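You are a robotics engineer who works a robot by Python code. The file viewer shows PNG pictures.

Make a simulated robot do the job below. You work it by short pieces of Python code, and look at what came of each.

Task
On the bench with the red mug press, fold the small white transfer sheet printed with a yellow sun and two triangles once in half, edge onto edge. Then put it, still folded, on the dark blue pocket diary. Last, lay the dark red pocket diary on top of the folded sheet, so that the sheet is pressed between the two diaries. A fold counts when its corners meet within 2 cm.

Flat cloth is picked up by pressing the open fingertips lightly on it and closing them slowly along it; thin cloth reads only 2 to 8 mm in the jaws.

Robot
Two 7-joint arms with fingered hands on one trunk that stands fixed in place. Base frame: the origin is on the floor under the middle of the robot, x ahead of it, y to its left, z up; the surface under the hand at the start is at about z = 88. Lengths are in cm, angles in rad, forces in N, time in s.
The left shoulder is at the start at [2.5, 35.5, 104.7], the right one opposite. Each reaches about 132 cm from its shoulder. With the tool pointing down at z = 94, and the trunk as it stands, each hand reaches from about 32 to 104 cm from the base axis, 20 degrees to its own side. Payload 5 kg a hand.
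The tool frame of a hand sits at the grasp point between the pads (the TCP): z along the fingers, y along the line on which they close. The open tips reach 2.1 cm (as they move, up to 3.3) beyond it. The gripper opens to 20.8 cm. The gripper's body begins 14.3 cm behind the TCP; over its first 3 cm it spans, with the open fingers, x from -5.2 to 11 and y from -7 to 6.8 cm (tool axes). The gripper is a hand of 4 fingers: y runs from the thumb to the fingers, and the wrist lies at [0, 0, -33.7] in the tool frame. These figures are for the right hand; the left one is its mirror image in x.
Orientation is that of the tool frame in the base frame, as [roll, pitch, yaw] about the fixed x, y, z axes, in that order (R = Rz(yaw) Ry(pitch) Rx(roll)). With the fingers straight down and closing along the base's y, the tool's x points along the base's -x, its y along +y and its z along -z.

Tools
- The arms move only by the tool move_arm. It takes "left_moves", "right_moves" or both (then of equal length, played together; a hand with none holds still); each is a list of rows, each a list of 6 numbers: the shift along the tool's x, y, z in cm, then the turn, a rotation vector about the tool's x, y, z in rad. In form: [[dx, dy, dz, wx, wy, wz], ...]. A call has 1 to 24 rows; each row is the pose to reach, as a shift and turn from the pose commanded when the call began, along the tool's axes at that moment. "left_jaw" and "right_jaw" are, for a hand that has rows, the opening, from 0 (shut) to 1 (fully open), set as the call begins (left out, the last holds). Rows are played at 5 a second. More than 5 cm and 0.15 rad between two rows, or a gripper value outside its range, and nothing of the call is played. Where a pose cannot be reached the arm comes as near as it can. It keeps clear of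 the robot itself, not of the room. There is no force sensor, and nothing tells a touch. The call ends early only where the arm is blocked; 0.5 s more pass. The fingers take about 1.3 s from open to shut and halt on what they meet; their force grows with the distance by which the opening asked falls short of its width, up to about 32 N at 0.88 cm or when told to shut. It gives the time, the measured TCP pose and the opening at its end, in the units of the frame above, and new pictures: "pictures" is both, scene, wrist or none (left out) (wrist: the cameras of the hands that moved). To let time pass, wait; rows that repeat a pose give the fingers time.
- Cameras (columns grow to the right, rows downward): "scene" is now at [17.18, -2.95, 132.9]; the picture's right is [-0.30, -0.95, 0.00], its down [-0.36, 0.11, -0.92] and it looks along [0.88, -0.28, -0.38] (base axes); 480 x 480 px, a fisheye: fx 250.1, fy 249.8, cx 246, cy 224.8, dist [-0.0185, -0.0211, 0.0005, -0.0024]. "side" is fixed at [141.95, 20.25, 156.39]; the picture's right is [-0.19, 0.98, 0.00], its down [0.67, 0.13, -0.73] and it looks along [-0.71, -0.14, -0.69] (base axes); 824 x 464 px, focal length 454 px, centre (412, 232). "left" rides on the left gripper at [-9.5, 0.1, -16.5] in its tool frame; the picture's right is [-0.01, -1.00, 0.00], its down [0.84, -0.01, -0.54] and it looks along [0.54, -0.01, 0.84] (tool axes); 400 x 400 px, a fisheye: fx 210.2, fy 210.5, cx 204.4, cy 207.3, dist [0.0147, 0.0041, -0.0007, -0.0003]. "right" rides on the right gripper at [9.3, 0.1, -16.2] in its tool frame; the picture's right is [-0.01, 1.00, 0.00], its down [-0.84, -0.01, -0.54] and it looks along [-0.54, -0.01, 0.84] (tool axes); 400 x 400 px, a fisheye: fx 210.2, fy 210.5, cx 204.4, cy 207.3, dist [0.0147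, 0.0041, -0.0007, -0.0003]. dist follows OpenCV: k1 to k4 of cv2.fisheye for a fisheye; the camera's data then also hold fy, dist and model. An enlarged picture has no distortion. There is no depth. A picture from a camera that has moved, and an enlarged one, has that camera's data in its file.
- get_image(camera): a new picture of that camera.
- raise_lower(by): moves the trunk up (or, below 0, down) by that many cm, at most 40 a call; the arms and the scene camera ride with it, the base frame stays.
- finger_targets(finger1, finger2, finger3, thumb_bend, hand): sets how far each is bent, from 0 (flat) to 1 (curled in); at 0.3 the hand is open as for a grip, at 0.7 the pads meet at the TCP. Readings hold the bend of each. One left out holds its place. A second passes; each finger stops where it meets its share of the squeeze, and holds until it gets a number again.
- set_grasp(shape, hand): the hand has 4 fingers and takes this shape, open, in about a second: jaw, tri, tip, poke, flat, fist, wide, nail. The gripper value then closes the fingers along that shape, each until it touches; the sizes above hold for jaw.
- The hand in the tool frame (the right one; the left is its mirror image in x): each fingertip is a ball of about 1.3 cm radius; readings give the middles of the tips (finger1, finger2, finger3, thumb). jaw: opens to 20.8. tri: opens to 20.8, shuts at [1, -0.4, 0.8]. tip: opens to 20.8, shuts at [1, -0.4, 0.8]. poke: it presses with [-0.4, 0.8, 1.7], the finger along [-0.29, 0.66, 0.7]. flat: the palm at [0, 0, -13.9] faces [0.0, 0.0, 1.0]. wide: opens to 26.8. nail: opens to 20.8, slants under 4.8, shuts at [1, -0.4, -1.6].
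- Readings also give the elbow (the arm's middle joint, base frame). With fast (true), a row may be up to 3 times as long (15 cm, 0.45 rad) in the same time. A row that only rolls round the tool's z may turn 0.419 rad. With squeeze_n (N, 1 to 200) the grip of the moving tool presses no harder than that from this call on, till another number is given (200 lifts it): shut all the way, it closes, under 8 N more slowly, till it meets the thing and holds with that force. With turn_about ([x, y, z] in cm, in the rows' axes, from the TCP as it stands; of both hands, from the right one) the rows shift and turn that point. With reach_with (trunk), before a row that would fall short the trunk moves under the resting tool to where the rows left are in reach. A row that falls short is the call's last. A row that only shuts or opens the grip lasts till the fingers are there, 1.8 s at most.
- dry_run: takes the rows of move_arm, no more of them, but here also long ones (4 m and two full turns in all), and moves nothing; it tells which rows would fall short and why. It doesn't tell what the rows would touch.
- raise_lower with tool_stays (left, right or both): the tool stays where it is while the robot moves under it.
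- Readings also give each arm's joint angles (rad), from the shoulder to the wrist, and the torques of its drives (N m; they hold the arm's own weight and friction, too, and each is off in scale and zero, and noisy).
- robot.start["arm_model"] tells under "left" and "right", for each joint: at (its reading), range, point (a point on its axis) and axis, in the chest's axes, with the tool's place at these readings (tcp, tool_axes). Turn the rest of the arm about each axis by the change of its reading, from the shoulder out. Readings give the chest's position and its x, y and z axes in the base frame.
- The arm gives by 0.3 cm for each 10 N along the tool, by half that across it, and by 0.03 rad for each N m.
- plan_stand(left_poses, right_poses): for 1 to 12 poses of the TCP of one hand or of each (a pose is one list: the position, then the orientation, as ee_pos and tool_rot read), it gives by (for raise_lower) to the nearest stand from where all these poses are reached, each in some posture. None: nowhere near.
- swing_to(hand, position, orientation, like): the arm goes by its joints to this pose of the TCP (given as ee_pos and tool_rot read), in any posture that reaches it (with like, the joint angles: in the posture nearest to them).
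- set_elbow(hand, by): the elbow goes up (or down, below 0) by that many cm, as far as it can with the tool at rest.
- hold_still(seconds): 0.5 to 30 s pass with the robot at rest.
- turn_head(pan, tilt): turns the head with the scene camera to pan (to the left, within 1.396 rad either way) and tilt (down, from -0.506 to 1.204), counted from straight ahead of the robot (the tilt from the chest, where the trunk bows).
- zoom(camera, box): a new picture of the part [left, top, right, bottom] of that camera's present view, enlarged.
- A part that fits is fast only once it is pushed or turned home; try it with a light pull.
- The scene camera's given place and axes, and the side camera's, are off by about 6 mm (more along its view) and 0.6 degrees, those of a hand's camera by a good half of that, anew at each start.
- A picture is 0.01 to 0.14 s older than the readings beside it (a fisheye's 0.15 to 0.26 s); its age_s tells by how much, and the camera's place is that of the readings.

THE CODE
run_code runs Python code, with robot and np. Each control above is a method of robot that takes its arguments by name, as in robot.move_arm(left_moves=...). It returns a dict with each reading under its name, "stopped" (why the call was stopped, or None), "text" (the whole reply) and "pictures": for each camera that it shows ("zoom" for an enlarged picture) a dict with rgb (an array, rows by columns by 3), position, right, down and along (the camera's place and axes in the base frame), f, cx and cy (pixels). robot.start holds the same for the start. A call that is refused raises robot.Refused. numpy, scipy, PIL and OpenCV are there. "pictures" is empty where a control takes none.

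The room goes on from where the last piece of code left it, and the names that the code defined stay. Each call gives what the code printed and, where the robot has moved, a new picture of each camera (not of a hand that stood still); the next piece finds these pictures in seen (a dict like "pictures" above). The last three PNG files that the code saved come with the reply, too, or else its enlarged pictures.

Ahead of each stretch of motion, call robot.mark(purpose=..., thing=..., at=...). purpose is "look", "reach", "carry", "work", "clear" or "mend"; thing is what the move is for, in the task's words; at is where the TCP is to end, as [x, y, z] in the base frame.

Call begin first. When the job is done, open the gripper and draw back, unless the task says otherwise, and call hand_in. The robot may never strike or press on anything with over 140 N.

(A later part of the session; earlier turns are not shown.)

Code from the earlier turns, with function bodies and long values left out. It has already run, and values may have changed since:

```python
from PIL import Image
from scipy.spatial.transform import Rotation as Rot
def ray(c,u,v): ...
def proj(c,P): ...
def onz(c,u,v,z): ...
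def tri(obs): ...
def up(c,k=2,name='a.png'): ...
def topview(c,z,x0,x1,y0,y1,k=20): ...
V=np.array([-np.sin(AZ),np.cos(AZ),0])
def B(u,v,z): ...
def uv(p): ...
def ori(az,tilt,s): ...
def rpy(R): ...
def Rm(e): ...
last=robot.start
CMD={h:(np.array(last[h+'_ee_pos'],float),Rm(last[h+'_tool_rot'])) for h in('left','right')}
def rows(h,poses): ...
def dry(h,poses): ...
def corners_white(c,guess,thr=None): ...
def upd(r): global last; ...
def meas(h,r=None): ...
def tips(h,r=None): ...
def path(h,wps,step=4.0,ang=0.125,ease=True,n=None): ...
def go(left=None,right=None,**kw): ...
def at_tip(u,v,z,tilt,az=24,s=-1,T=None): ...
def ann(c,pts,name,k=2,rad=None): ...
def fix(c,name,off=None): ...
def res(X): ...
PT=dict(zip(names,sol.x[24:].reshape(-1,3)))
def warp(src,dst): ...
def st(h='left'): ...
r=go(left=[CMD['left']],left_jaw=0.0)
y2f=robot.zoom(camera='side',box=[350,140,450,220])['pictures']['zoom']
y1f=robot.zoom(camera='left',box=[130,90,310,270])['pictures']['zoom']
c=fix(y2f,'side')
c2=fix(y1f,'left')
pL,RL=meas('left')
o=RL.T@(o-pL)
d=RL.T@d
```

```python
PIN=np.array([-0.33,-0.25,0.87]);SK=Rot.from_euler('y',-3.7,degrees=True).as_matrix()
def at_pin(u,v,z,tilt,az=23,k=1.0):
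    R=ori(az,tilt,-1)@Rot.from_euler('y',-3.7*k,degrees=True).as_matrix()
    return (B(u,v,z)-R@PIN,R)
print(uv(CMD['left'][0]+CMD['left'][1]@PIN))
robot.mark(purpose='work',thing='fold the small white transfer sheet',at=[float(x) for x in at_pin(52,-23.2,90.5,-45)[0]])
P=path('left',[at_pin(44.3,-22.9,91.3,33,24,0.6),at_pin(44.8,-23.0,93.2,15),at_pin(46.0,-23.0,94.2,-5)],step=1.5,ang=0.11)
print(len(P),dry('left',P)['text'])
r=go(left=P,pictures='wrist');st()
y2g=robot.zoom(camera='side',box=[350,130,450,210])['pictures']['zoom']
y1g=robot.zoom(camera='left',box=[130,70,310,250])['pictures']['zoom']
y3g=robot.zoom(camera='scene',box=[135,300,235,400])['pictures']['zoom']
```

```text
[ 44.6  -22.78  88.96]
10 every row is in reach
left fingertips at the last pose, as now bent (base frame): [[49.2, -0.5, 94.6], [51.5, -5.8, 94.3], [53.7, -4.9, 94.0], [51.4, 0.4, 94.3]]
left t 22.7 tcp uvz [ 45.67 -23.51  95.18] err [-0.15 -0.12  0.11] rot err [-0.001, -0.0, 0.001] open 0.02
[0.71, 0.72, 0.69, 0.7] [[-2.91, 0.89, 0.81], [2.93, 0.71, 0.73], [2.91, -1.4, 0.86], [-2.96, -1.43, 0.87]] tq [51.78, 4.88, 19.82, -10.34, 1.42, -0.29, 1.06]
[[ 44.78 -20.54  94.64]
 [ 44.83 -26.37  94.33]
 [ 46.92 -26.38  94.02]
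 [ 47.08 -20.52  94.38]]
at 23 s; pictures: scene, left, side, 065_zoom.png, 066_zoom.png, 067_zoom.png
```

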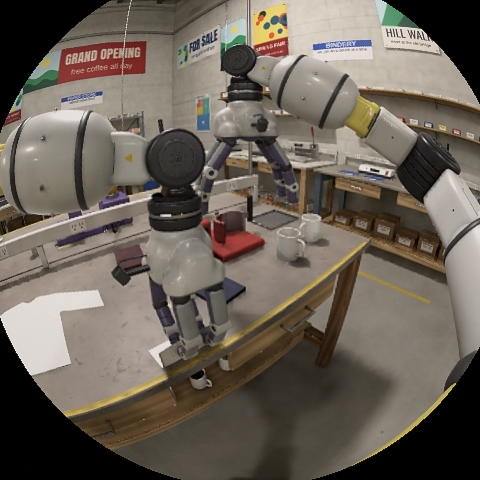

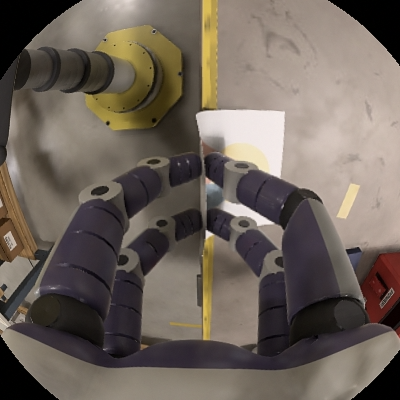

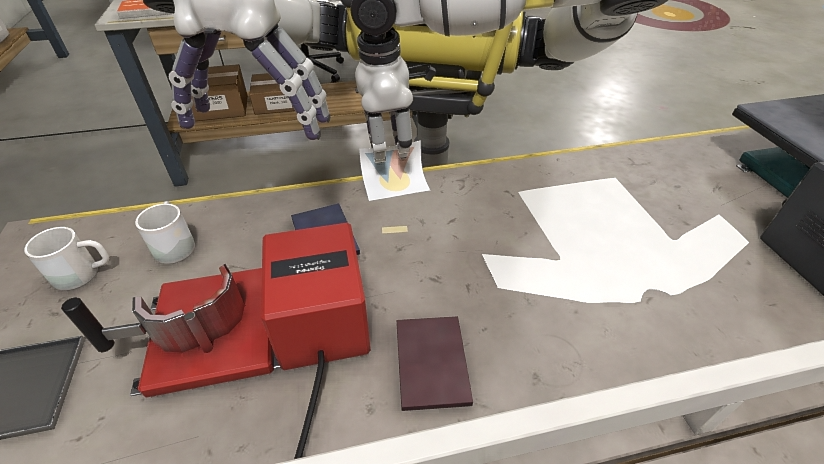

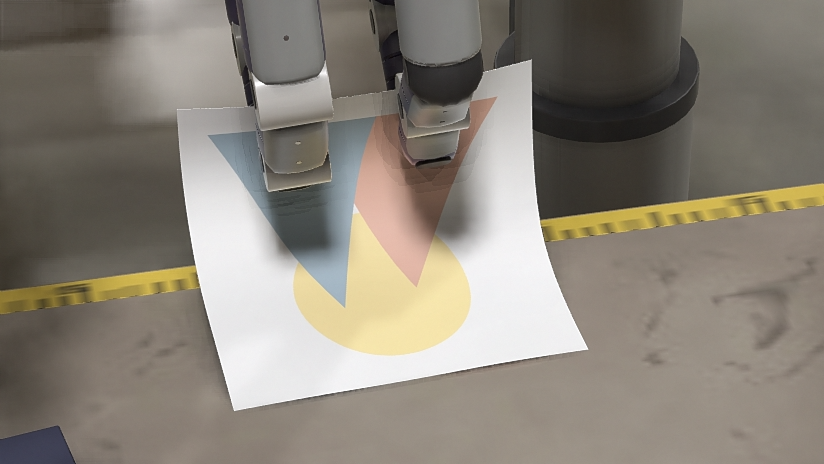

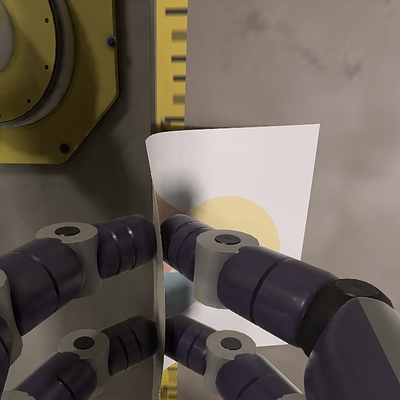

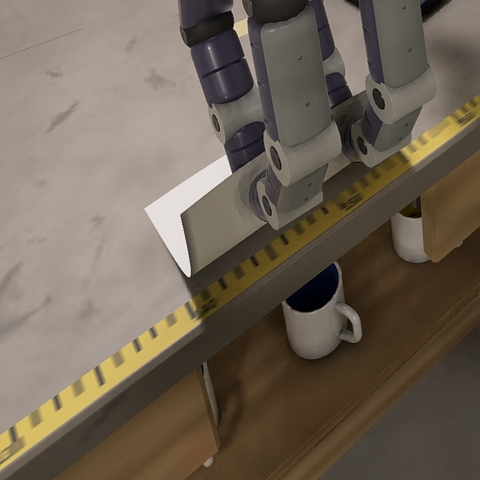

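```python
c=fix(y2g,'side');c2=fix(y1g,'left');c3=fix(y3g,'scene');pL,RL=meas('left')
res_={}
for k,o in dict(NL=[(c,531,60),(c3,180,215)],FL=[(c,589,349),(c2,319,124),(c3,145,208)]).items():
    p,e=tri(o);res_[k]=p;print(k,uv(p),e,'tool',RL.T@(p-pL))
print('FR',uv(onz(c,234,411,88.3)))
def onv(c,u,v,vv):
    o,d=ray(c,u,v);return o+d*(vv-o@V)/(d@V)
v0=(res_['NL']@V+res_['FL']@V)/2
print('left edge by hand cam',[uv(onv(c2,*p,v0)) for p in [(319,124),(280,125),(240,126),(200,128),(170,130),(152,134),(146,140),(147,152),(152,175),(156,205)]])
print('left edge by scene',[uv(onv(c3,*p,v0)) for p in [(145,208),(160,235),(175,259),(186,275),(190,277),(191,268),(187,243),(180,215)]])
print('NR',uv(onv(c,177,109,-30.7)))
```

```text
NL [ 45.34 -15.76  96.62] [0.0, 0.0] tool [-7.81  0.57 -0.91]
FL [ 54.67 -15.42  88.27] [0.08, 0.21, 0.22] tool [-7.83 -9.43  6.62]
FR [ 55.36 -30.41  88.3 ]
left edge by hand cam [array([ 57.24, -15.59,  80.35]), array([ 53.88, -15.59,  82.59]), array([ 50.84, -15.59,  84.59]), array([ 48.11, -15.59,  87.71]), array([ 46.44, -15.59,  90.2 ]), array([ 45.79, -15.59,  93.83]), array([ 45.91, -15.59,  97.5 ]), array([ 46.4 , -15.59, 101.8 ]), array([ 46.9 , -15.59, 105.74]), array([ 47.17, -15.59, 108.07])]
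left edge by scene [array([ 54.89, -15.59,  87.74]), array([ 51.84, -15.59,  88.33]), array([ 48.82, -15.59,  89.41]), array([ 46.69, -15.59,  90.41]), array([ 45.71, -15.59,  91.38]), array([ 44.86, -15.59,  93.11]), array([ 44.35, -15.59,  95.67]), array([ 44.42, -15.59,  97.72])]
NR [ 45.24 -30.7   96.27]
at 23 s; pictures: none, as the robot has not moved
```

```python
from scipy.optimize import minimize
import time
N=13;Ls=12.95;l=Ls/N
def shape(th,p): 
    return p[0]+np.r_[0,np.cumsum(l*np.sin(th))],p[1]-np.r_[0,np.cumsum(l*np.cos(th))]
def step(th,p,t,xprev,Nn,c,mu,pin=None):
    EI=c**3;K=40*EI
    for it in range(4):
        def f(th):
            x,z=shape(th,p);d=np.diff(np.r_[np.radians(t),th]);kk=np.r_[2,np.ones(N-1)]*EI/l
            E=.5*np.sum(kk*d*d)+l*z.sum();g=kk*d;g=g-np.r_[g[1:],0]
            pen=np.minimum(z,0);E+=.5*K*np.sum(pen**2);gz=l+K*pen
            dx=x-xprev;sq=np.sqrt(dx*dx+1e-4);E+=mu*np.sum(Nn*sq);gx=mu*Nn*dx/sq
            if pin is not None:
                E+=.5*K*((x[-1]-pin)**2+z[-1]**2+z[-2]**2);gx[-1]+=K*(x[-1]-pin);gz[-1]+=K*z[-1];gz[-2]+=K*z[-2]
            Gx=np.cumsum(gx[::-1])[::-1][1:];Gz=np.cumsum(gz[::-1])[::-1][1:]
            return E,g+Gx*l*np.cos(th)+Gz*l*np.sin(th)
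        th=minimize(f,th,jac=True,method='BFGS').x
        x,z=shape(th,p);Nn=0.3*Nn+0.7*(-K*np.minimum(z,0))
    return th,x,z,Nn
def sim(way,c,mu,pin_from=None,sub=4):
    th=np.radians(np.r_[60,85,np.full(N-2,90.)]);x,z=shape(th,way[0][:2]);Nn=np.zeros(N+1);out=[]
    th,x,z,Nn=step(th,way[0][:2],way[0][2],x,Nn,c,0);pin=None
    for i,(a,b) in enumerate(zip(way,way[1:])):
        if pin_from is not None and i==pin_from: pin=x[-1]
        for s in np.linspace(0,1,sub+1)[1:]:
            q=np.array(a)*(1-s)+np.array(b)*s
            th,x,z,Nn=step(th,q[:2],q[2],x,Nn,c,mu,pin)
        out.append((x.copy(),z.copy()))
    return out
w0=[(44.5,0.75,45),(44.2,3.05,33),(44.7,4.95,15),(45.85,6.05,-5)]
w1=[(48,6.2,-25),(50.5,5.0,-38),(52,3.6,-40),(52.3,2.1,-40)]
t0=time.time()
for c_ in(3.5,5,7,10):
    for mu in(0.4,0.8):
        o=sim(w0+w1,c_,mu);print(c_,mu,'far edge',[round(x[-1],1) for x,z in o],'mid at half',round(o[2][0][6],1),round(o[2][1][6],1))
print(time.time()-t0)
print('obs',[uv(tri([(c,*a),(c2,*b)])[0]) for a,b in []])
```

```text
3.5 0.4 far edge [np.float64(56.1), np.float64(55.4), np.float64(55.3), np.float64(55.3), np.float64(55.4), np.float64(55.4), np.float64(55.4)] mid at half 48.5 1.0
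3.5 0.8 far edge [np.float64(56.2), np.float64(55.5), np.float64(55.5), np.float64(55.5), np.float64(55.5), np.float64(55.5), np.float64(55.5)] mid at half 48.7 1.1
5 0.4 far edge [np.float64(56.2), np.float64(55.5), np.float64(55.4), np.float64(55.5), np.float64(57.1), np.float64(57.1), np.float64(57.1)] mid at half 48.6 1.1
5 0.8 far edge [np.float64(56.2), np.float64(55.6), np.float64(55.5), np.float64(55.5), np.float64(55.5), np.float64(55.6), np.float64(55.6)] mid at half 48.7 1.1
7 0.4 far edge [np.float64(56.2), np.float64(55.6), np.float64(55.5), np.float64(55.9), np.float64(58.4), np.float64(61.2), np.float64(63.0)] mid at half 48.7 1.1
7 0.8 far edge [np.float64(56.2), np.float64(55.6), np.float64(55.5), np.float64(55.6), np.float64(55.6), np.float64(55.6), np.float64(55.6)] mid at half 48.8 1.2
10 0.4 far edge [np.float64(56.2), np.float64(55.6), np.float64(55.5), np.float64(56.1), np.float64(58.6), np.float64(61.3), np.float64(63.0)] mid at half 48.7 1.2
10 0.8 far edge [np.float64(56.2), np.float64(55.6), np.float64(55.6), np.float64(55.6), np.float64(55.6), np.float64(55.7), np.float64(55.7)] mid at half 48.8 1.2
9.680592775344849
obs []
at 23 s; pictures: none, as the robot has not moved
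```

```python
def eq(th,p,t,c,xf):
    EI=c**3;K=40*EI
    def f(th):
        x,z=shape(th,p);d=np.diff(np.r_[np.radians(t),th]);kk=np.r_[2,np.ones(N-1)]*EI/l
        E=.5*np.sum(kk*d*d)+l*z.sum();g=kk*d;g=g-np.r_[g[1:],0]
        pen=np.minimum(z,0);E+=.5*K*np.sum(pen**2);gz=l+K*pen;gx=np.zeros(N+1)
        E+=.5*K*(x[-1]-xf)**2;gx[-1]+=K*(x[-1]-xf)
        Gx=np.cumsum(gx[::-1])[::-1][1:];Gz=np.cumsum(gz[::-1])[::-1][1:]
        return E,g+Gx*l*np.cos(th)+Gz*l*np.sin(th)
    th=minimize(f,th,jac=True,method='BFGS').x;x,z=shape(th,p)
    return th,K*(x[-1]-xf)/np.sum(-K*np.minimum(z,0)),x,z
for t in(-20,-40,-55):
    print('tilt',t)
    for h in(7,6,5,4,3,2.2):
        th=np.radians(np.linspace(t,90,N)+np.r_[np.linspace(0,40,5),np.linspace(40,0,N-5)]).clip(None,np.pi/2);row=[]
        for du in(8,7,6,5,4,3):
            th,ratio,x,z=eq(th,(0,h),t,7,du);row.append('%.2f/%.2f'%(ratio,np.abs(np.diff(th)).max()))
        print(' h',h,row)
th,ratio,x,z=eq(th,(0,2.2),-40,7,3);print(np.c_[x,z].T)
```

```text
tilt -20
 h 7 ['0.15/0.21', '0.55/0.27', '0.56/0.34', '0.51/0.39', '0.45/0.43', '0.39/0.46']
 h 6 ['0.54/0.30', '0.58/0.39', '0.51/0.46', '0.44/0.50', '0.36/0.55', '0.30/0.58']
 h 5 ['0.62/0.38', '0.78/0.37', '1.02/0.40', '1.38/0.42', '1.32/0.44', '2.20/0.49']
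 h 4 ['0.51/0.68', '0.38/0.80', '0.79/0.40', '0.96/0.41', '0.95/0.42', '1.35/0.46']
 h 3 ['0.90/0.69', '1.14/0.72', '1.48/0.74', '0.58/0.76', '0.25/0.81', '0.23/0.82']
 h 2.2 ['0.73/0.72', '0.88/0.74', '1.07/0.75', '0.79/0.80', '0.32/0.85', '0.31/0.87']
tilt -40
 h 7 ['-2.12/0.36', '-0.07/0.26', '0.34/0.29', '0.41/0.33', '0.40/0.38', '0.37/0.40']
 h 6 ['-0.24/0.32', '0.34/0.33', '0.41/0.40', '0.38/0.45', '0.34/0.48', '0.30/0.51']
 h 5 ['0.34/0.40', '0.41/0.48', '0.38/0.54', '0.31/0.59', '0.25/0.62', '0.22/0.62']
 h 4 ['0.41/0.61', '0.40/0.48', '0.46/0.48', '0.56/0.47', '0.65/0.48', '0.66/0.49']
 h 3 ['0.23/0.60', '0.23/0.60', '0.24/0.60', '0.25/0.60', '0.26/0.60', '0.28/0.61']
 h 2.2 ['0.16/1.26', '0.13/1.29', '0.01/1.14', '-0.03/1.19', '-0.04/1.04', '-0.11/1.05']
tilt -55
 h 7 ['-63.92/0.49', '-1.40/0.38', '-0.13/0.29', '0.20/0.30', '0.29/0.34', '0.30/0.37']
 h 6 ['-2.37/0.46', '-0.15/0.34', '0.22/0.36', '0.29/0.40', '0.29/0.43', '0.26/0.46']
 h 5 ['-0.17/0.41', '0.23/0.44', '0.28/0.50', '0.26/0.54', '0.24/0.56', '0.19/0.56']
 h 4 ['0.25/0.57', '0.28/0.63', '0.25/0.69', '0.18/0.70', '0.16/0.71', '0.10/0.71']
 h 3 ['0.18/0.70', '0.19/0.68', '0.20/0.68', '0.21/0.68', '0.22/0.68', '0.23/0.68']
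 h 2.2 ['0.34/1.11', '0.35/1.11', '0.36/1.10', '0.36/1.10', '0.47/1.00', '0.37/0.94']
[[ 0.   -0.34  0.17  1.15  2.06  2.8   3.52  4.39  5.39  6.03  5.81  4.99  4.    3.  ]
 [ 2.2   1.26  0.41  0.22  0.63  1.29  1.98  2.46  2.42  1.66  0.69  0.14 -0.   -0.  ]]
at 23 s; pictures: none, as the robot has not moved
```

```python
P=path('left',[at_pin(46.9,-23.0,94.6,-22),at_pin(48.3,-22.9,94.6,-40,24),at_pin(49.8,-22.8,94.1,-51,25)],step=1.5,ang=0.11)
print(len(P),dry('left',P)['text'])
r=go(left=P,pictures='wrist');st()
def look(b2=[350,130,450,210],b1=[110,70,310,270],b3=[135,300,235,400]):
    a=robot.zoom(camera='side',box=b2)['pictures']['zoom']
    b=robot.zoom(camera='left',box=b1)['pictures']['zoom']
    c=robot.zoom(camera='scene',box=b3)['pictures']['zoom']
    return fix(a,'side'),fix(b,'left'),fix(c,'scene')
c,c2,c3=look()
```

```text
10 every row is in reach
left fingertips at the last pose, as now bent (base frame): [[53.1, 1.4, 95.2], [55.5, -3.9, 94.9], [56.5, -3.4, 93.2], [54.3, 2.1, 93.5]]
left t 29.9 tcp uvz [ 50.22 -23.24  94.86] err [-0.09 -0.07  0.03] rot err [-0.001, 0.004, -0.001] open 0.02
[0.71, 0.72, 0.69, 0.7] [[-2.93, 0.81, 0.67], [2.93, 0.71, 0.73], [2.95, -1.58, 0.92], [-2.96, -1.28, 0.86]] tq [66.75, -3.46, 23.18, -2.16, 4.66, 0.16, 0.84]
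[[ 49.29 -20.29  95.19]
 [ 49.1  -26.14  94.84]
 [ 50.39 -26.13  92.93]
 [ 50.45 -20.23  93.45]]
at 30 s; pictures: scene, left, side, 071_zoom.png, 072_zoom.png, 073_zoom.png
```

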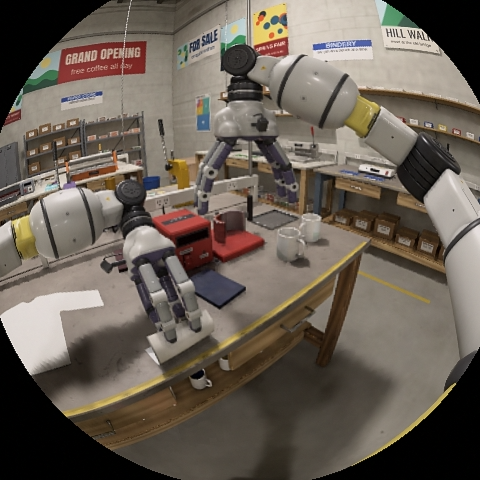

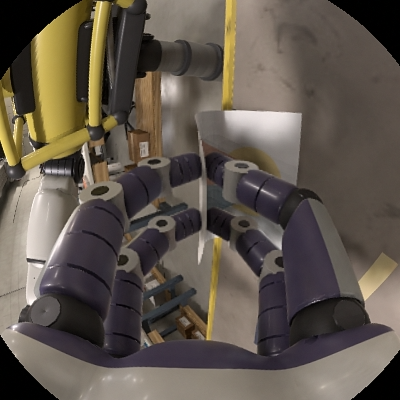

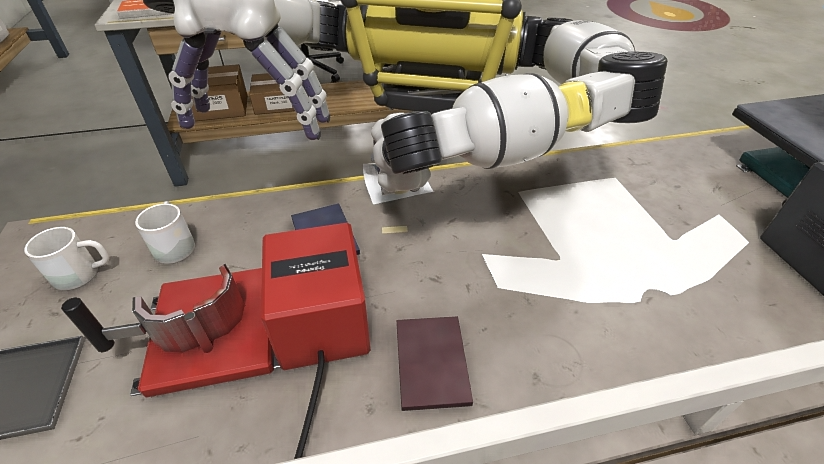

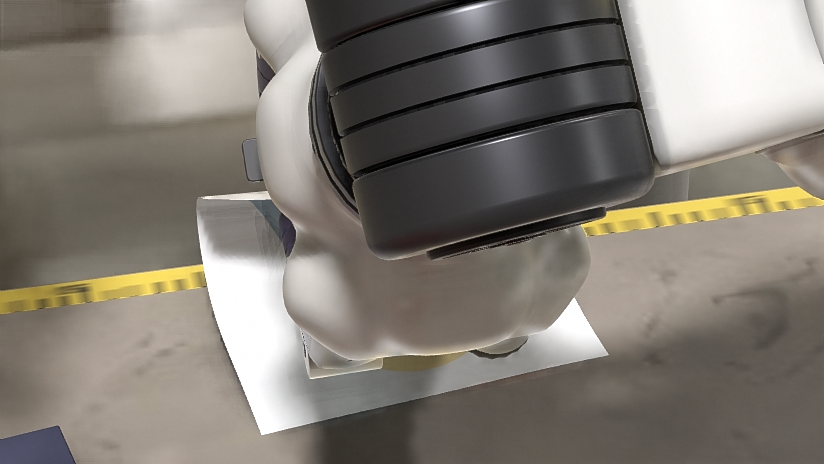

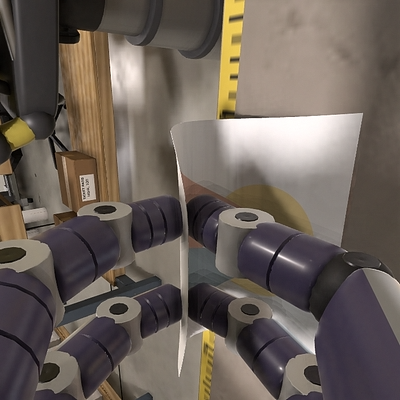

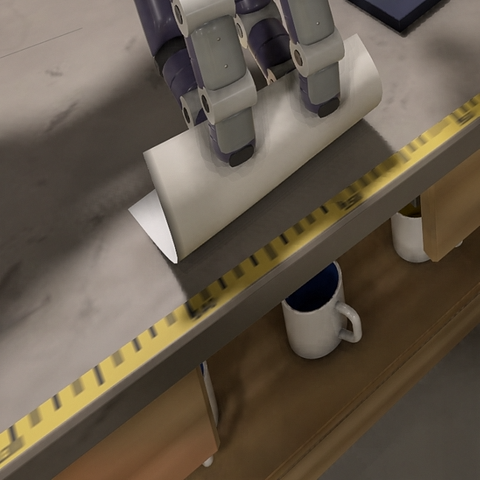

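```python
pL,RL=meas('left')
for k,o in dict(NL=[(c2,171,128),(c3,143,152)],NR=[(c2,179,378),(c3,356,34)],FL=[(c,608,354),(c2,364,113),(c3,127,209)]).items():
    p,e=tri(o);print(k,uv(p),e,'tool',RL.T@(p-pL))
print('FR',uv(onz(c,262,435,88.3)))
print('left edge by scene',[uv(onv(c3,*p,-15.2)) for p in [(127,209),(145,230),(160,249),(175,263),(178,258),(170,235),(157,195),(143,152)]])
```

```text
NL [ 50.98 -15.61  96.23] [0.08, 0.08] tool [-7.71  0.51 -1.05]
NR [ 51.44 -30.58  95.75] [0.11, 0.11] tool [ 7.25  0.01 -1.89]
FL [ 55.31 -14.69  88.18] [0.23, 0.25, 0.13] tool [-8.44 -8.48  0.65]
FR [ 57.1  -29.55  88.3 ]
left edge by scene [array([ 60.37, -15.2 ,  82.43]), array([ 54.43, -15.2 ,  86.39]), array([ 50.49, -15.2 ,  88.82]), array([ 46.7 , -15.2 ,  91.78]), array([ 45.46, -15.2 ,  93.58]), array([ 46.1 , -15.2 ,  94.74]), array([ 46.93, -15.2 ,  97.03]), array([ 47.82, -15.2 ,  99.43])]
at 30 s; pictures: none, as the robot has not moved
```

```python
P=path('left',[at_pin(50.9,-22.7,93.2,-55,27.5),at_pin(52.0,-22.55,92.2,-55,30)],n=5)
print(len(P),dry('left',P)['text'])
r=go(left=P,pictures='wrist');st()
c,c2,c3=look(b2=[350,150,450,230])
```

```text
5 every row is in reach
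left fingertips at the last pose, as now bent (base frame): [[55.0, 2.5, 93.3], [57.7, -2.7, 93.1], [58.6, -2.1, 91.1], [55.9, 3.1, 91.5]]
left t 36.0 tcp uvz [ 52.44 -22.98  92.97] err [-0.15 -0.1   0.08] rot err [-0.002, 0.003, 0.0] open 0.02
[0.71, 0.71, 0.69, 0.7] [[-2.93, 0.81, 0.67], [2.91, 0.78, 0.7], [2.95, -1.58, 0.92], [-2.96, -1.28, 0.86]] tq [67.17, -3.46, 25.05, -1.32, 4.75, -0.2, 1.02]
[[ 51.28 -20.11  93.36]
 [ 51.57 -25.94  93.1 ]
 [ 52.73 -25.84  91.04]
 [ 52.3  -19.96  91.54]]
at 36 s; pictures: scene, left, side, 077_zoom.png, 078_zoom.png, 079_zoom.png
```

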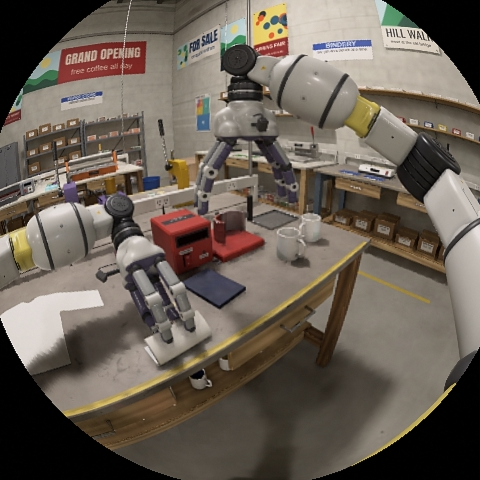

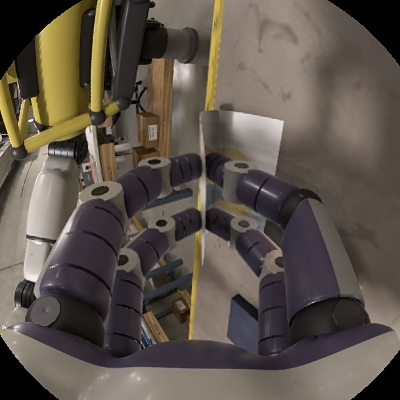

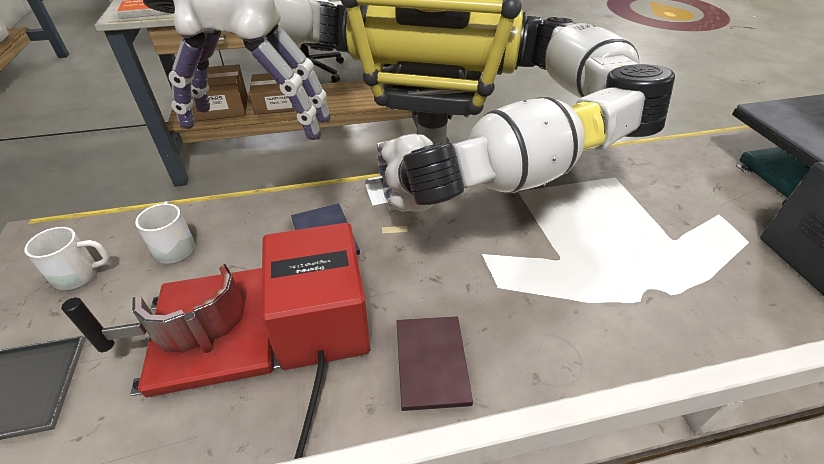

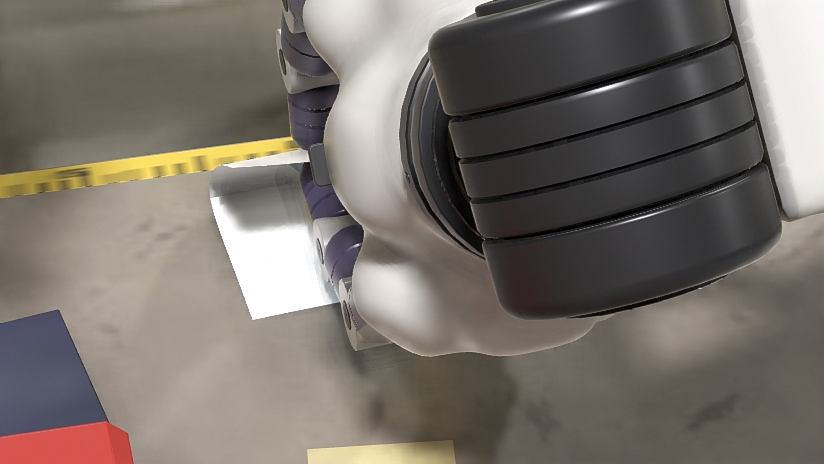

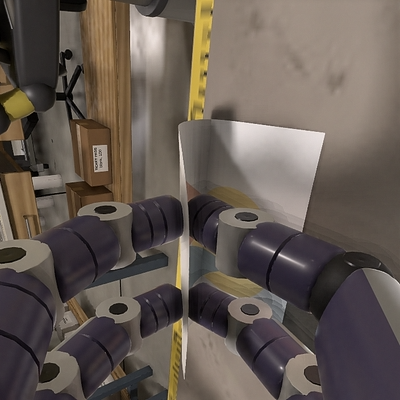

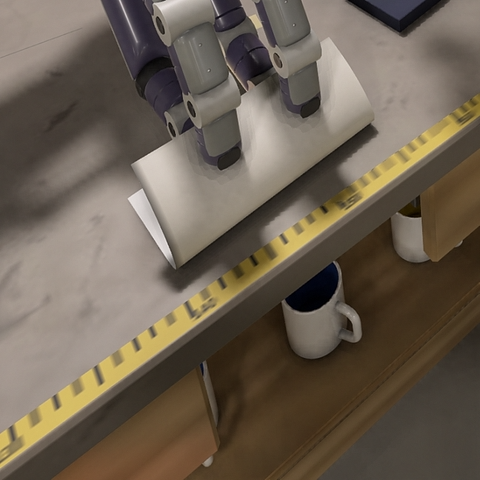

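```python
pL,RL=meas('left');Q={}
for k,o in dict(NL=[(c2,178,127),(c3,131,165)],NR=[(c2,184,378),(c3,329,37)],FL=[(c2,325,133),(c3,127,198)]).items():
    p,e=tri(o);Q[k]=uv(p);print(k,uv(p),e,'tool',RL.T@(p-pL))
print('FR',uv(onz(c,253,319,88.3)))
for k,o in dict(foldL=[(c2,211,119),(c3,177,268)],foldR=[(c,211,200),(c3,375,120)]).items():
    p,e=tri(o);print(k,uv(p),e)
a=robot.zoom(camera='scene',box=[138,333,178,373])
b=robot.zoom(camera='side',box=[358,170,398,210])
d=robot.zoom(camera='left',box=[185,95,295,205])
```

```text
NL [ 52.8  -15.11  93.9 ] [0.06, 0.06] tool [-7.86  0.09 -1.  ]
NR [ 54.67 -30.05  93.48] [0.04, 0.04] tool [ 7.16 -0.42 -1.98]
FL [ 56.22 -14.89  87.91] [0.02, 0.02] tool [-7.69 -6.79 -0.4 ]
FR [ 57.02 -29.9   88.3 ]
foldL [ 48.71 -15.48  88.67] [0.08, 0.08]
foldR [ 49.65 -30.46  88.86] [0.01, 0.01]
at 36 s; pictures: 081_zoom.png, 082_zoom.png, 083_zoom.png
```

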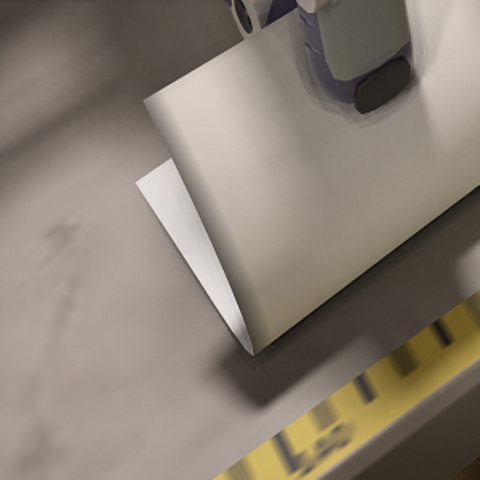

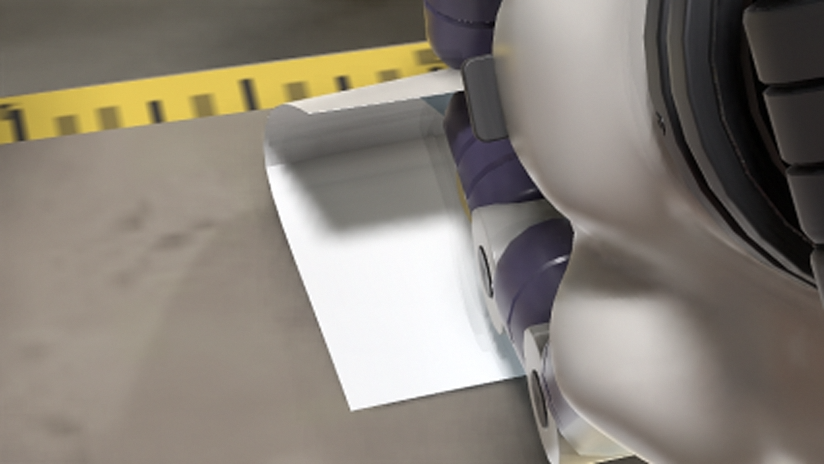

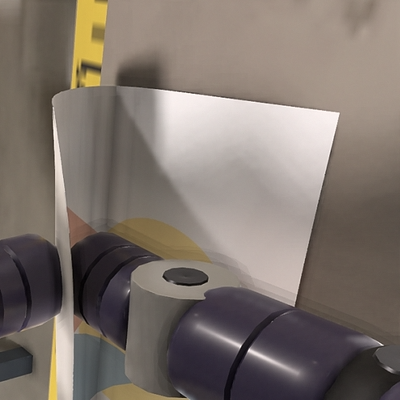

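```python
TR=np.array([0,-1.3,0.8])
def r_tip(u,v,z,tilt,az=27): return at_tip(u,v,z,tilt,az,-1,TR)
for t in(32,36,40,45):
    P=[r_tip(52,-32,102,t-10,10),r_tip(49,-26,94,t),r_tip(50.2,-25.9,89.5,t)]
    print(t,dry('right',P)['text'].split('\n')[0])
    P=[r_tip(52,-42,102,t-10,10),r_tip(46,-38,94,t),r_tip(45.3,-23,89.5,t,24)]
    print(t,' edge',dry('right',P)['text'].split('\n')[0])
def pose6(p): return [float(x) for x in np.r_[p[0],rpy(p[1])]]
RC=np.mean([PT[k] for k in('RNL','RNR','RFL','RFR')],0);BC=np.mean([PT[k] for k in('BNL','BNR','BFL','BFR')],0)
def head(a,b,c,d): e=PT[a]+PT[b]-PT[c]-PT[d];return np.degrees(np.arctan2(e[1],e[0]))
RA=head('RFL','RFR','RNL','RNR');BA=head('BFL','BFR','BNL','BNR');print(RC,RA,BC,BA)
pr=(RC+[0,0,2],ori(RA+90,0,1));pb=(BC+[0,0,3.5],ori(BA+90,0,1))
print(robot.plan_stand(left_poses=[pose6(pr),pose6(pb)])['text'])
print(robot.plan_stand(right_poses=[pose6(r_tip(45.3,-23,89.5,45,24))])['text'])
print(robot.plan_stand(right_poses=[pose6(r_tip(45.3,-23,89.5,40,24))])['text'])
```

```text
32 every row is in reach
32  edge every row is in reach
36 every row is in reach
36  edge every row is in reach
40 every row is in reach
40  edge right hand would fall short: row 3 (row 3: joint 4 at its end (1 is at the shoulder); short by 9.9 cm and 0.052 rad; another posture of the arm reaches the last pose; with reach_with the robot looks for a place from which the rows are in reach)
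45 every row is in reach
45  edge right hand would fall short: row 2, 3 (row 2: joint 4 at its end (1 is at the shoulder); short by 1.3 cm and 0.035 rad; the last pose is in reach with the trunk moved by -10.0 cm; with reach_with the robot looks for a place from which the rows are in reach)
[101.71  16.08  89.39] 15.389715248762815 [ 76.33 -11.57  89.5 ] 33.277795268487196
by: None
by: -10.0
by: -10.0
at 36 s; pictures: scene, side
```

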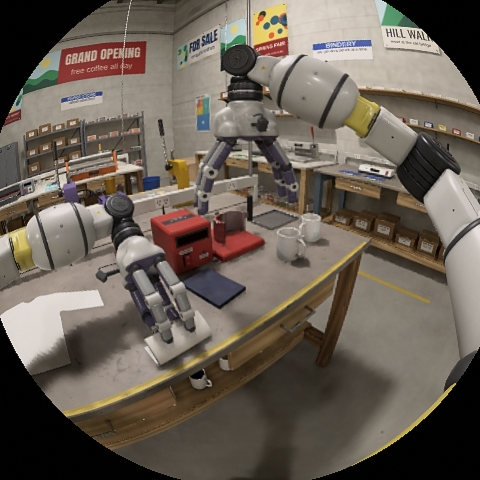

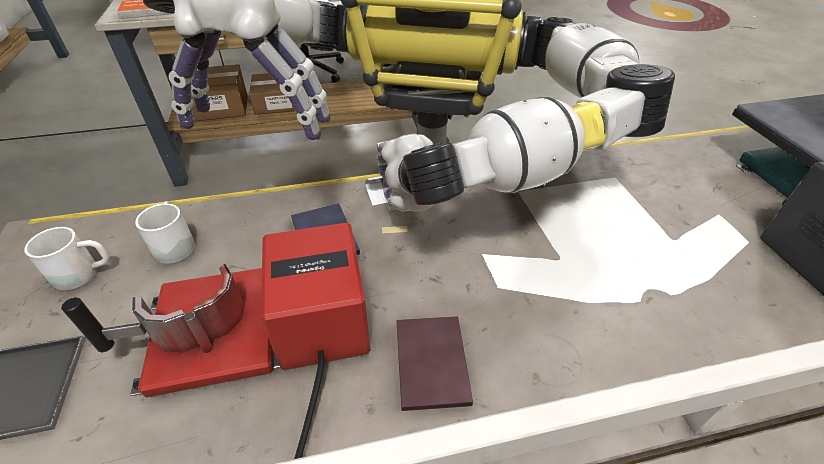

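```python
def handpts(h,pose,ytop=1.3,ybot=11.7):
    p,R=pose;sx=1 if h=='right' else -1;pts=[]
    for x in(-2.9,2.9):
        for sg,yy in((-1,ytop),(1,ybot)):
            f=(yy-1.3)/10.4
            J=np.array([[x,sg*4.5,-13.9],[x,sg*(6.2+2.6*f),-6.8],[x,sg*(3.8+7.2*f),-2.0-0.6*f],[x,sg*yy,0.8]])
            for a,b in zip(J,J[1:]):
                for s in np.linspace(0,1,4): pts.append(np.r_[a+(b-a)*s,1.45])
    for x in(-2.5,2.5):
        for y in(-4,0,4):
            for z in(-17,-21): pts.append([x,y,z,3.2])
    pts+= [[0,0,-26,5],[0,0,-33.7,7.5],[sx*9.3,0,-17,2.5]]
    pts=np.array(pts);return pts[:,:3]@R.T+p,pts[:,3]
def gap(A,Bb): 
    return float((np.linalg.norm(A[0][:,None]-Bb[0][None],axis=2)-A[1][:,None]-Bb[1][None]).min())
PR=path('right',[(B(55,-44,110),ori(-50,8,-1)),r_tip(48.5,-32,100,28,10),r_tip(48.6,-26.2,94,39,26),r_tip(49.6,-25.8,91.8,41)],step=4,ang=0.135)
PLs=path('left',[at_pin(53.1,-22.55,91.4,-50,26.5,0.5),at_pin(53.95,-22.55,90.6,-44,23.5,0)],n=7)
PL=PLs+[PLs[-1]]*(len(PR)-len(PLs))
print(len(PR),[round(gap(handpts('left',a,1.3,1.3),handpts('right',b)),1) for a,b in zip(PL,PR)])
print(robot.dry_run(left_moves=rows('left',PL),right_moves=rows('right',PR))['text'])
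```

```text
19 [10.7, 9.4, 8.0, 6.6, 6.1, 5.9, 5.2, 4.7, 5.2, 6.4, 7.7, 6.8, 5.2, 4.0, 3.0, 2.1, 1.9, 2.1, 1.4]
every row is in reach
left fingertips at the last pose, as now bent (base frame): [[56.8, 3.4, 91.5], [59.1, -2.0, 91.5], [60.5, -1.4, 89.8], [58.0, 4.0, 89.9]]
right fingertips at the last pose, as now bent (base frame): [[48.7, -10.4, 83.2], [46.0, -5.2, 83.2], [61.6, 2.8, 98.4], [64.2, -2.4, 98.6]]
at 36 s; pictures: scene, side
```

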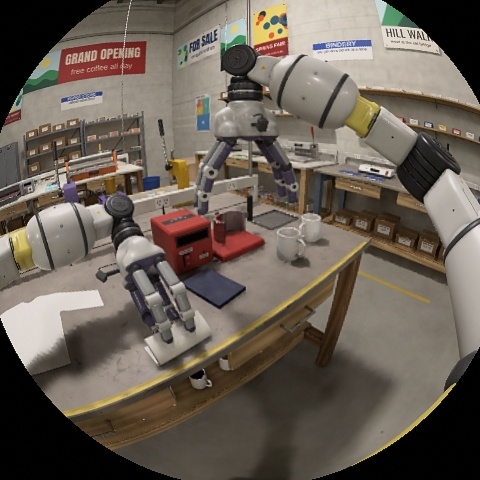

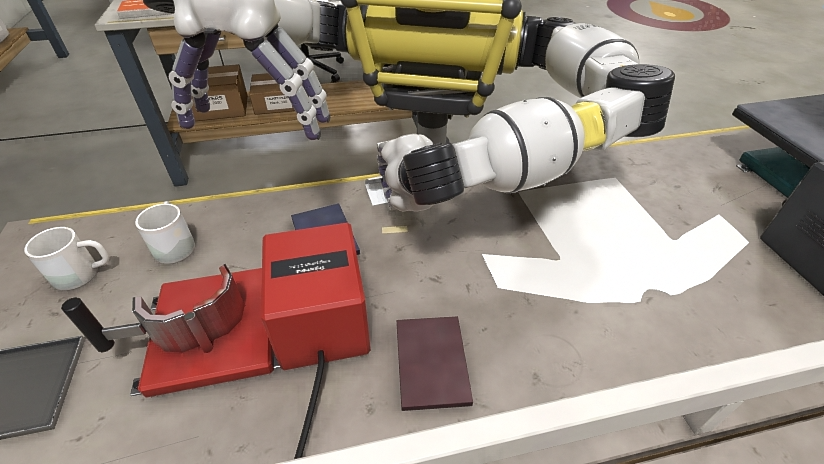

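```python
robot.mark(purpose='work',thing='fold the small white transfer sheet edge onto edge and press the fold',at=[float(x) for x in r_tip(50,-25.8,89.4,41)[0]])
r=upd(robot.finger_targets(finger3=0.7,thumb_bend=0.7,hand='right'));st('right')
r=go(left=PL,right=PR,pictures='wrist');st('left');st('right');print(r['right_joint angles'],r['right_elbow'],r['chest position'])
def look2(b2=[350,150,450,230],bl=[110,70,310,270],br=[110,90,310,290]):
    a=robot.zoom(camera='side',box=b2)['pictures']['zoom']
    b=robot.zoom(camera='left',box=bl)['pictures']['zoom']
    c=robot.zoom(camera='right',box=br)['pictures']['zoom']
    return fix(a,'side'),fix(b,'left'),fix(c,'right')
c,c2,c4=look2()
```

```text
[0.3, 0.3, 0.49, 0.69] [[2.88, 11.54, 0.9], [-2.87, 11.52, 0.83], [-2.86, -6.37, 1.78], [2.96, -3.69, 1.96]] tq [62.59, 0.15, 20.9, -4.14, 0.2, -0.13, -0.21]
[[ 61.08 -38.35 114.27]
 [ 66.41 -40.52 114.34]
 [ 59.73 -57.11 113.4 ]
 [ 55.32 -52.45 113.22]]
left t 41.8 tcp uvz [ 54.26 -22.93  91.61] err [-0.11 -0.05  0.21] rot err [0.0, 0.004, -0.0] open 0.02
right t 41.8 tcp uvz [ 48.14 -25.78  91.48] err [ 0.04  0.1  -0.07] rot err [-0.001, -0.0, 0.002] open 11.45
[0.71, 0.71, 0.69, 0.7] [[-2.93, 0.81, 0.67], [2.9, 0.71, 0.75], [2.93, -1.4, 0.92], [-2.96, -1.28, 0.86]] tq [65.77, -3.26, 24.28, -3.13, 4.26, 0.0, 0.92]
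[[ 53.24 -19.99  91.7 ]
 [ 53.21 -25.82  91.56]
 [ 54.6  -25.86  89.97]
 [ 54.61 -19.97  90.11]]
[0.3, 0.3, 0.7, 0.7] [[2.91, 11.67, 0.86], [-2.99, 11.7, 0.78], [-2.83, -1.38, 0.87], [2.89, -1.32, 0.82]] tq [43.31, 1.41, 21.6, -8.25, -3.17, -0.31, -0.4]
[[ 40.06 -29.14  83.18]
 [ 39.67 -23.25  83.21]
 [ 49.59 -22.86  91.73]
 [ 49.82 -28.58  91.73]]
[2.046, 0.571, -1.658, 2.442, -1.925, 1.288, 1.52] [42.77, -60.06, 124.06] [0.52, 0.04, 104.72]
at 42 s; pictures: scene, right, left, side, 100_zoom.png, 101_zoom.png, 102_zoom.png
```

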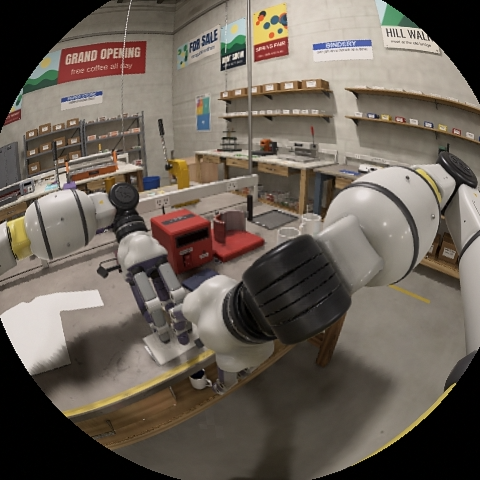

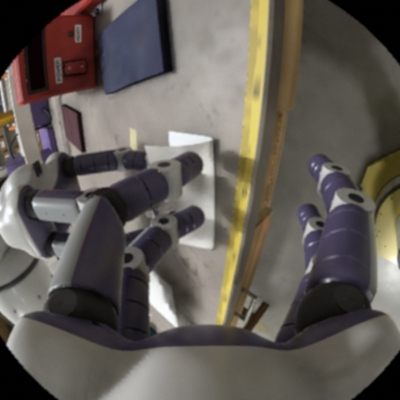

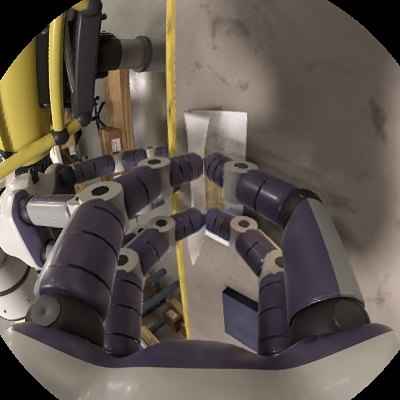

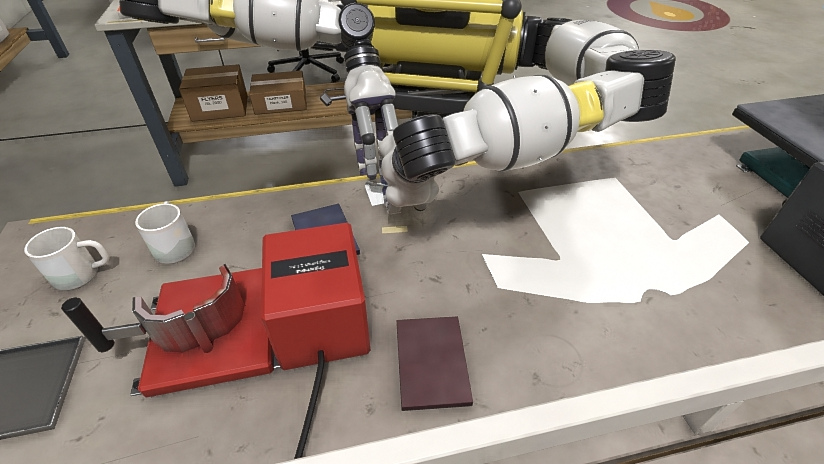

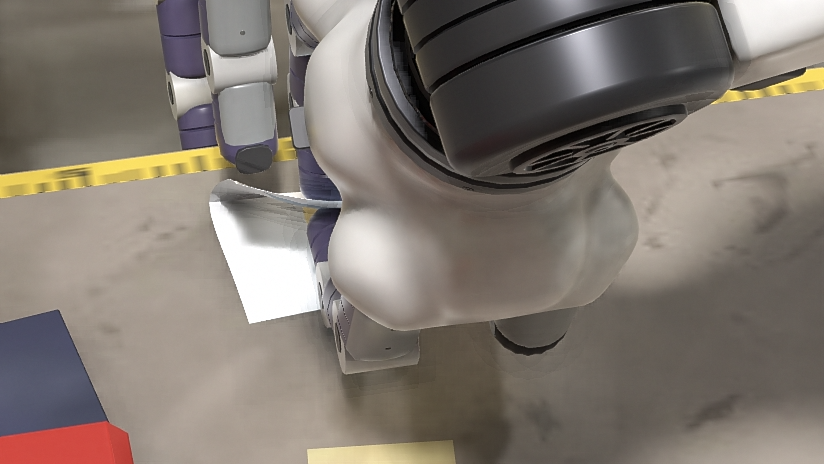

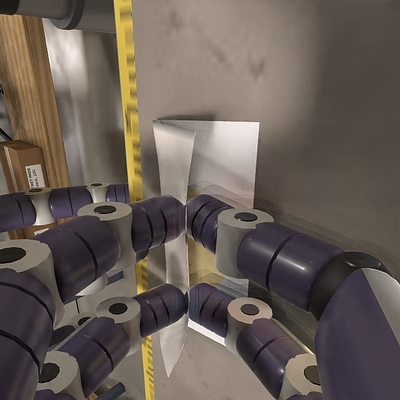

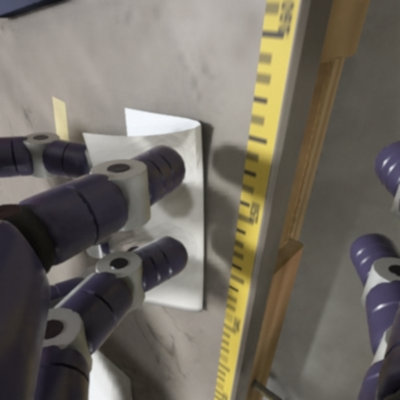

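```python
Q={}
for k,o in dict(NL=[(c2,196,130)],FL=[(c2,259,121)],NR=[(c2,168,376),(c4,83,133),(c,223,194)],FR=[(c4,125,108),(c,250,323)],foldL=[(c2,160,120),(c4,203,309)],foldR=[(c4,201,123),(c,210,205)]).items():
    if len(o)>1:
        p,e=tri(o);Q[k]=uv(p);print(k,uv(p),e)
print('FL',uv(onz(c2,259,121,88.1)))
c3=fix(robot.zoom(camera='scene',box=[135,315,195,375])['pictures']['zoom'],'scene')
ann(c4,[B(*t) for t in tips('right')]+[B(*t) for t in tips('left')],'a.png',2,1.3)
Image.fromarray(c3['rgb']).save('b.png')
```

```text
NR [ 54.93 -30.14  93.25] [0.11, 0.43, 0.36]
FR [ 57.05 -29.95  88.16] [0.09, 0.09]
foldL [ 49.01 -15.5   88.1 ] [0.12, 0.12]
foldR [ 49.74 -30.49  88.68] [0.04, 0.04]
FL [ 56.43 -15.03  88.1 ]
at 42 s; pictures: a.png, b.png
```

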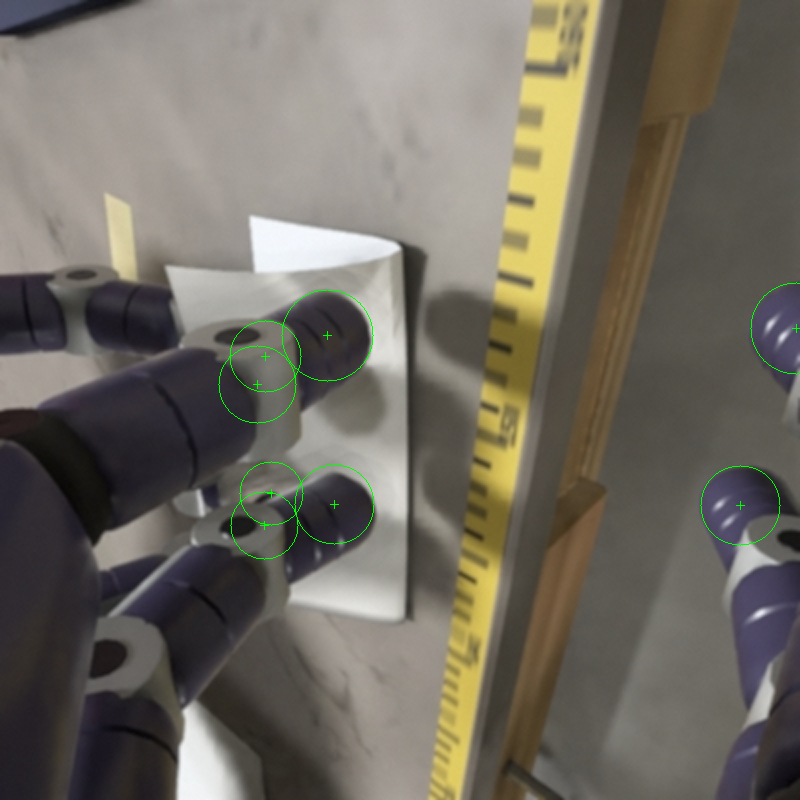

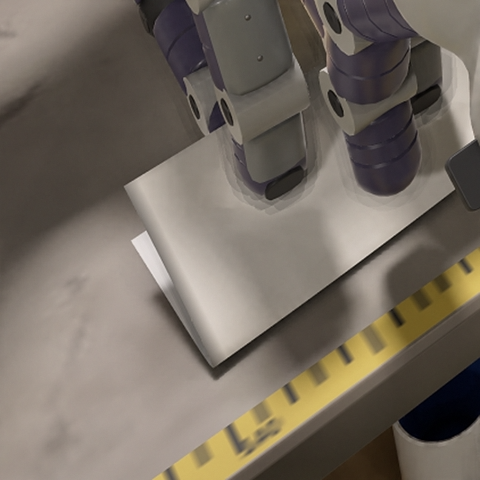

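```python
P=path('right',[r_tip(50.25,-25.85,90.6,41,26.7),r_tip(50.3,-25.85,89.3,41,26.7)],n=5)
print([round(gap(handpts('left',CMD['left'],1.3,1.3),handpts('right',b)),1) for b in P])
r=go(right=P,pictures='wrist');st('left');st('right')
c,c2,c4=look2()
```

```text
[1.2, 1.0, 0.9, 1.0, 0.9]
right t 43.1 tcp uvz [ 48.77 -25.94  89.69] err [-0.03 -0.02  0.64] rot err [0.007, -0.004, 0.007] open 11.55
[0.71, 0.71, 0.69, 0.7] [[-2.93, 0.81, 0.67], [2.9, 0.71, 0.75], [2.85, -1.49, 0.97], [-2.96, -1.28, 0.86]] tq [69.65, -4.15, 28.57, -2.71, 6.1, -0.05, 0.9]
[[ 53.25 -19.98  91.42]
 [ 53.21 -25.8   91.25]
 [ 54.64 -25.76  89.57]
 [ 54.62 -19.95  89.83]]
[0.3, 0.3, 0.69, 0.7] [[2.91, 11.67, 0.86], [-2.99, 11.7, 0.78], [-2.9, -1.48, 0.87], [2.85, -1.45, 0.89]] tq [37.93, -0.63, 15.16, -5.55, -0.85, -0.44, -0.37]
[[ 40.75 -29.25  81.32]
 [ 40.36 -23.36  81.38]
 [ 50.29 -22.95  90.03]
 [ 50.59 -28.69  89.97]]
at 43 s; pictures: scene, right, side, 106_zoom.png, 107_zoom.png, 108_zoom.png
```

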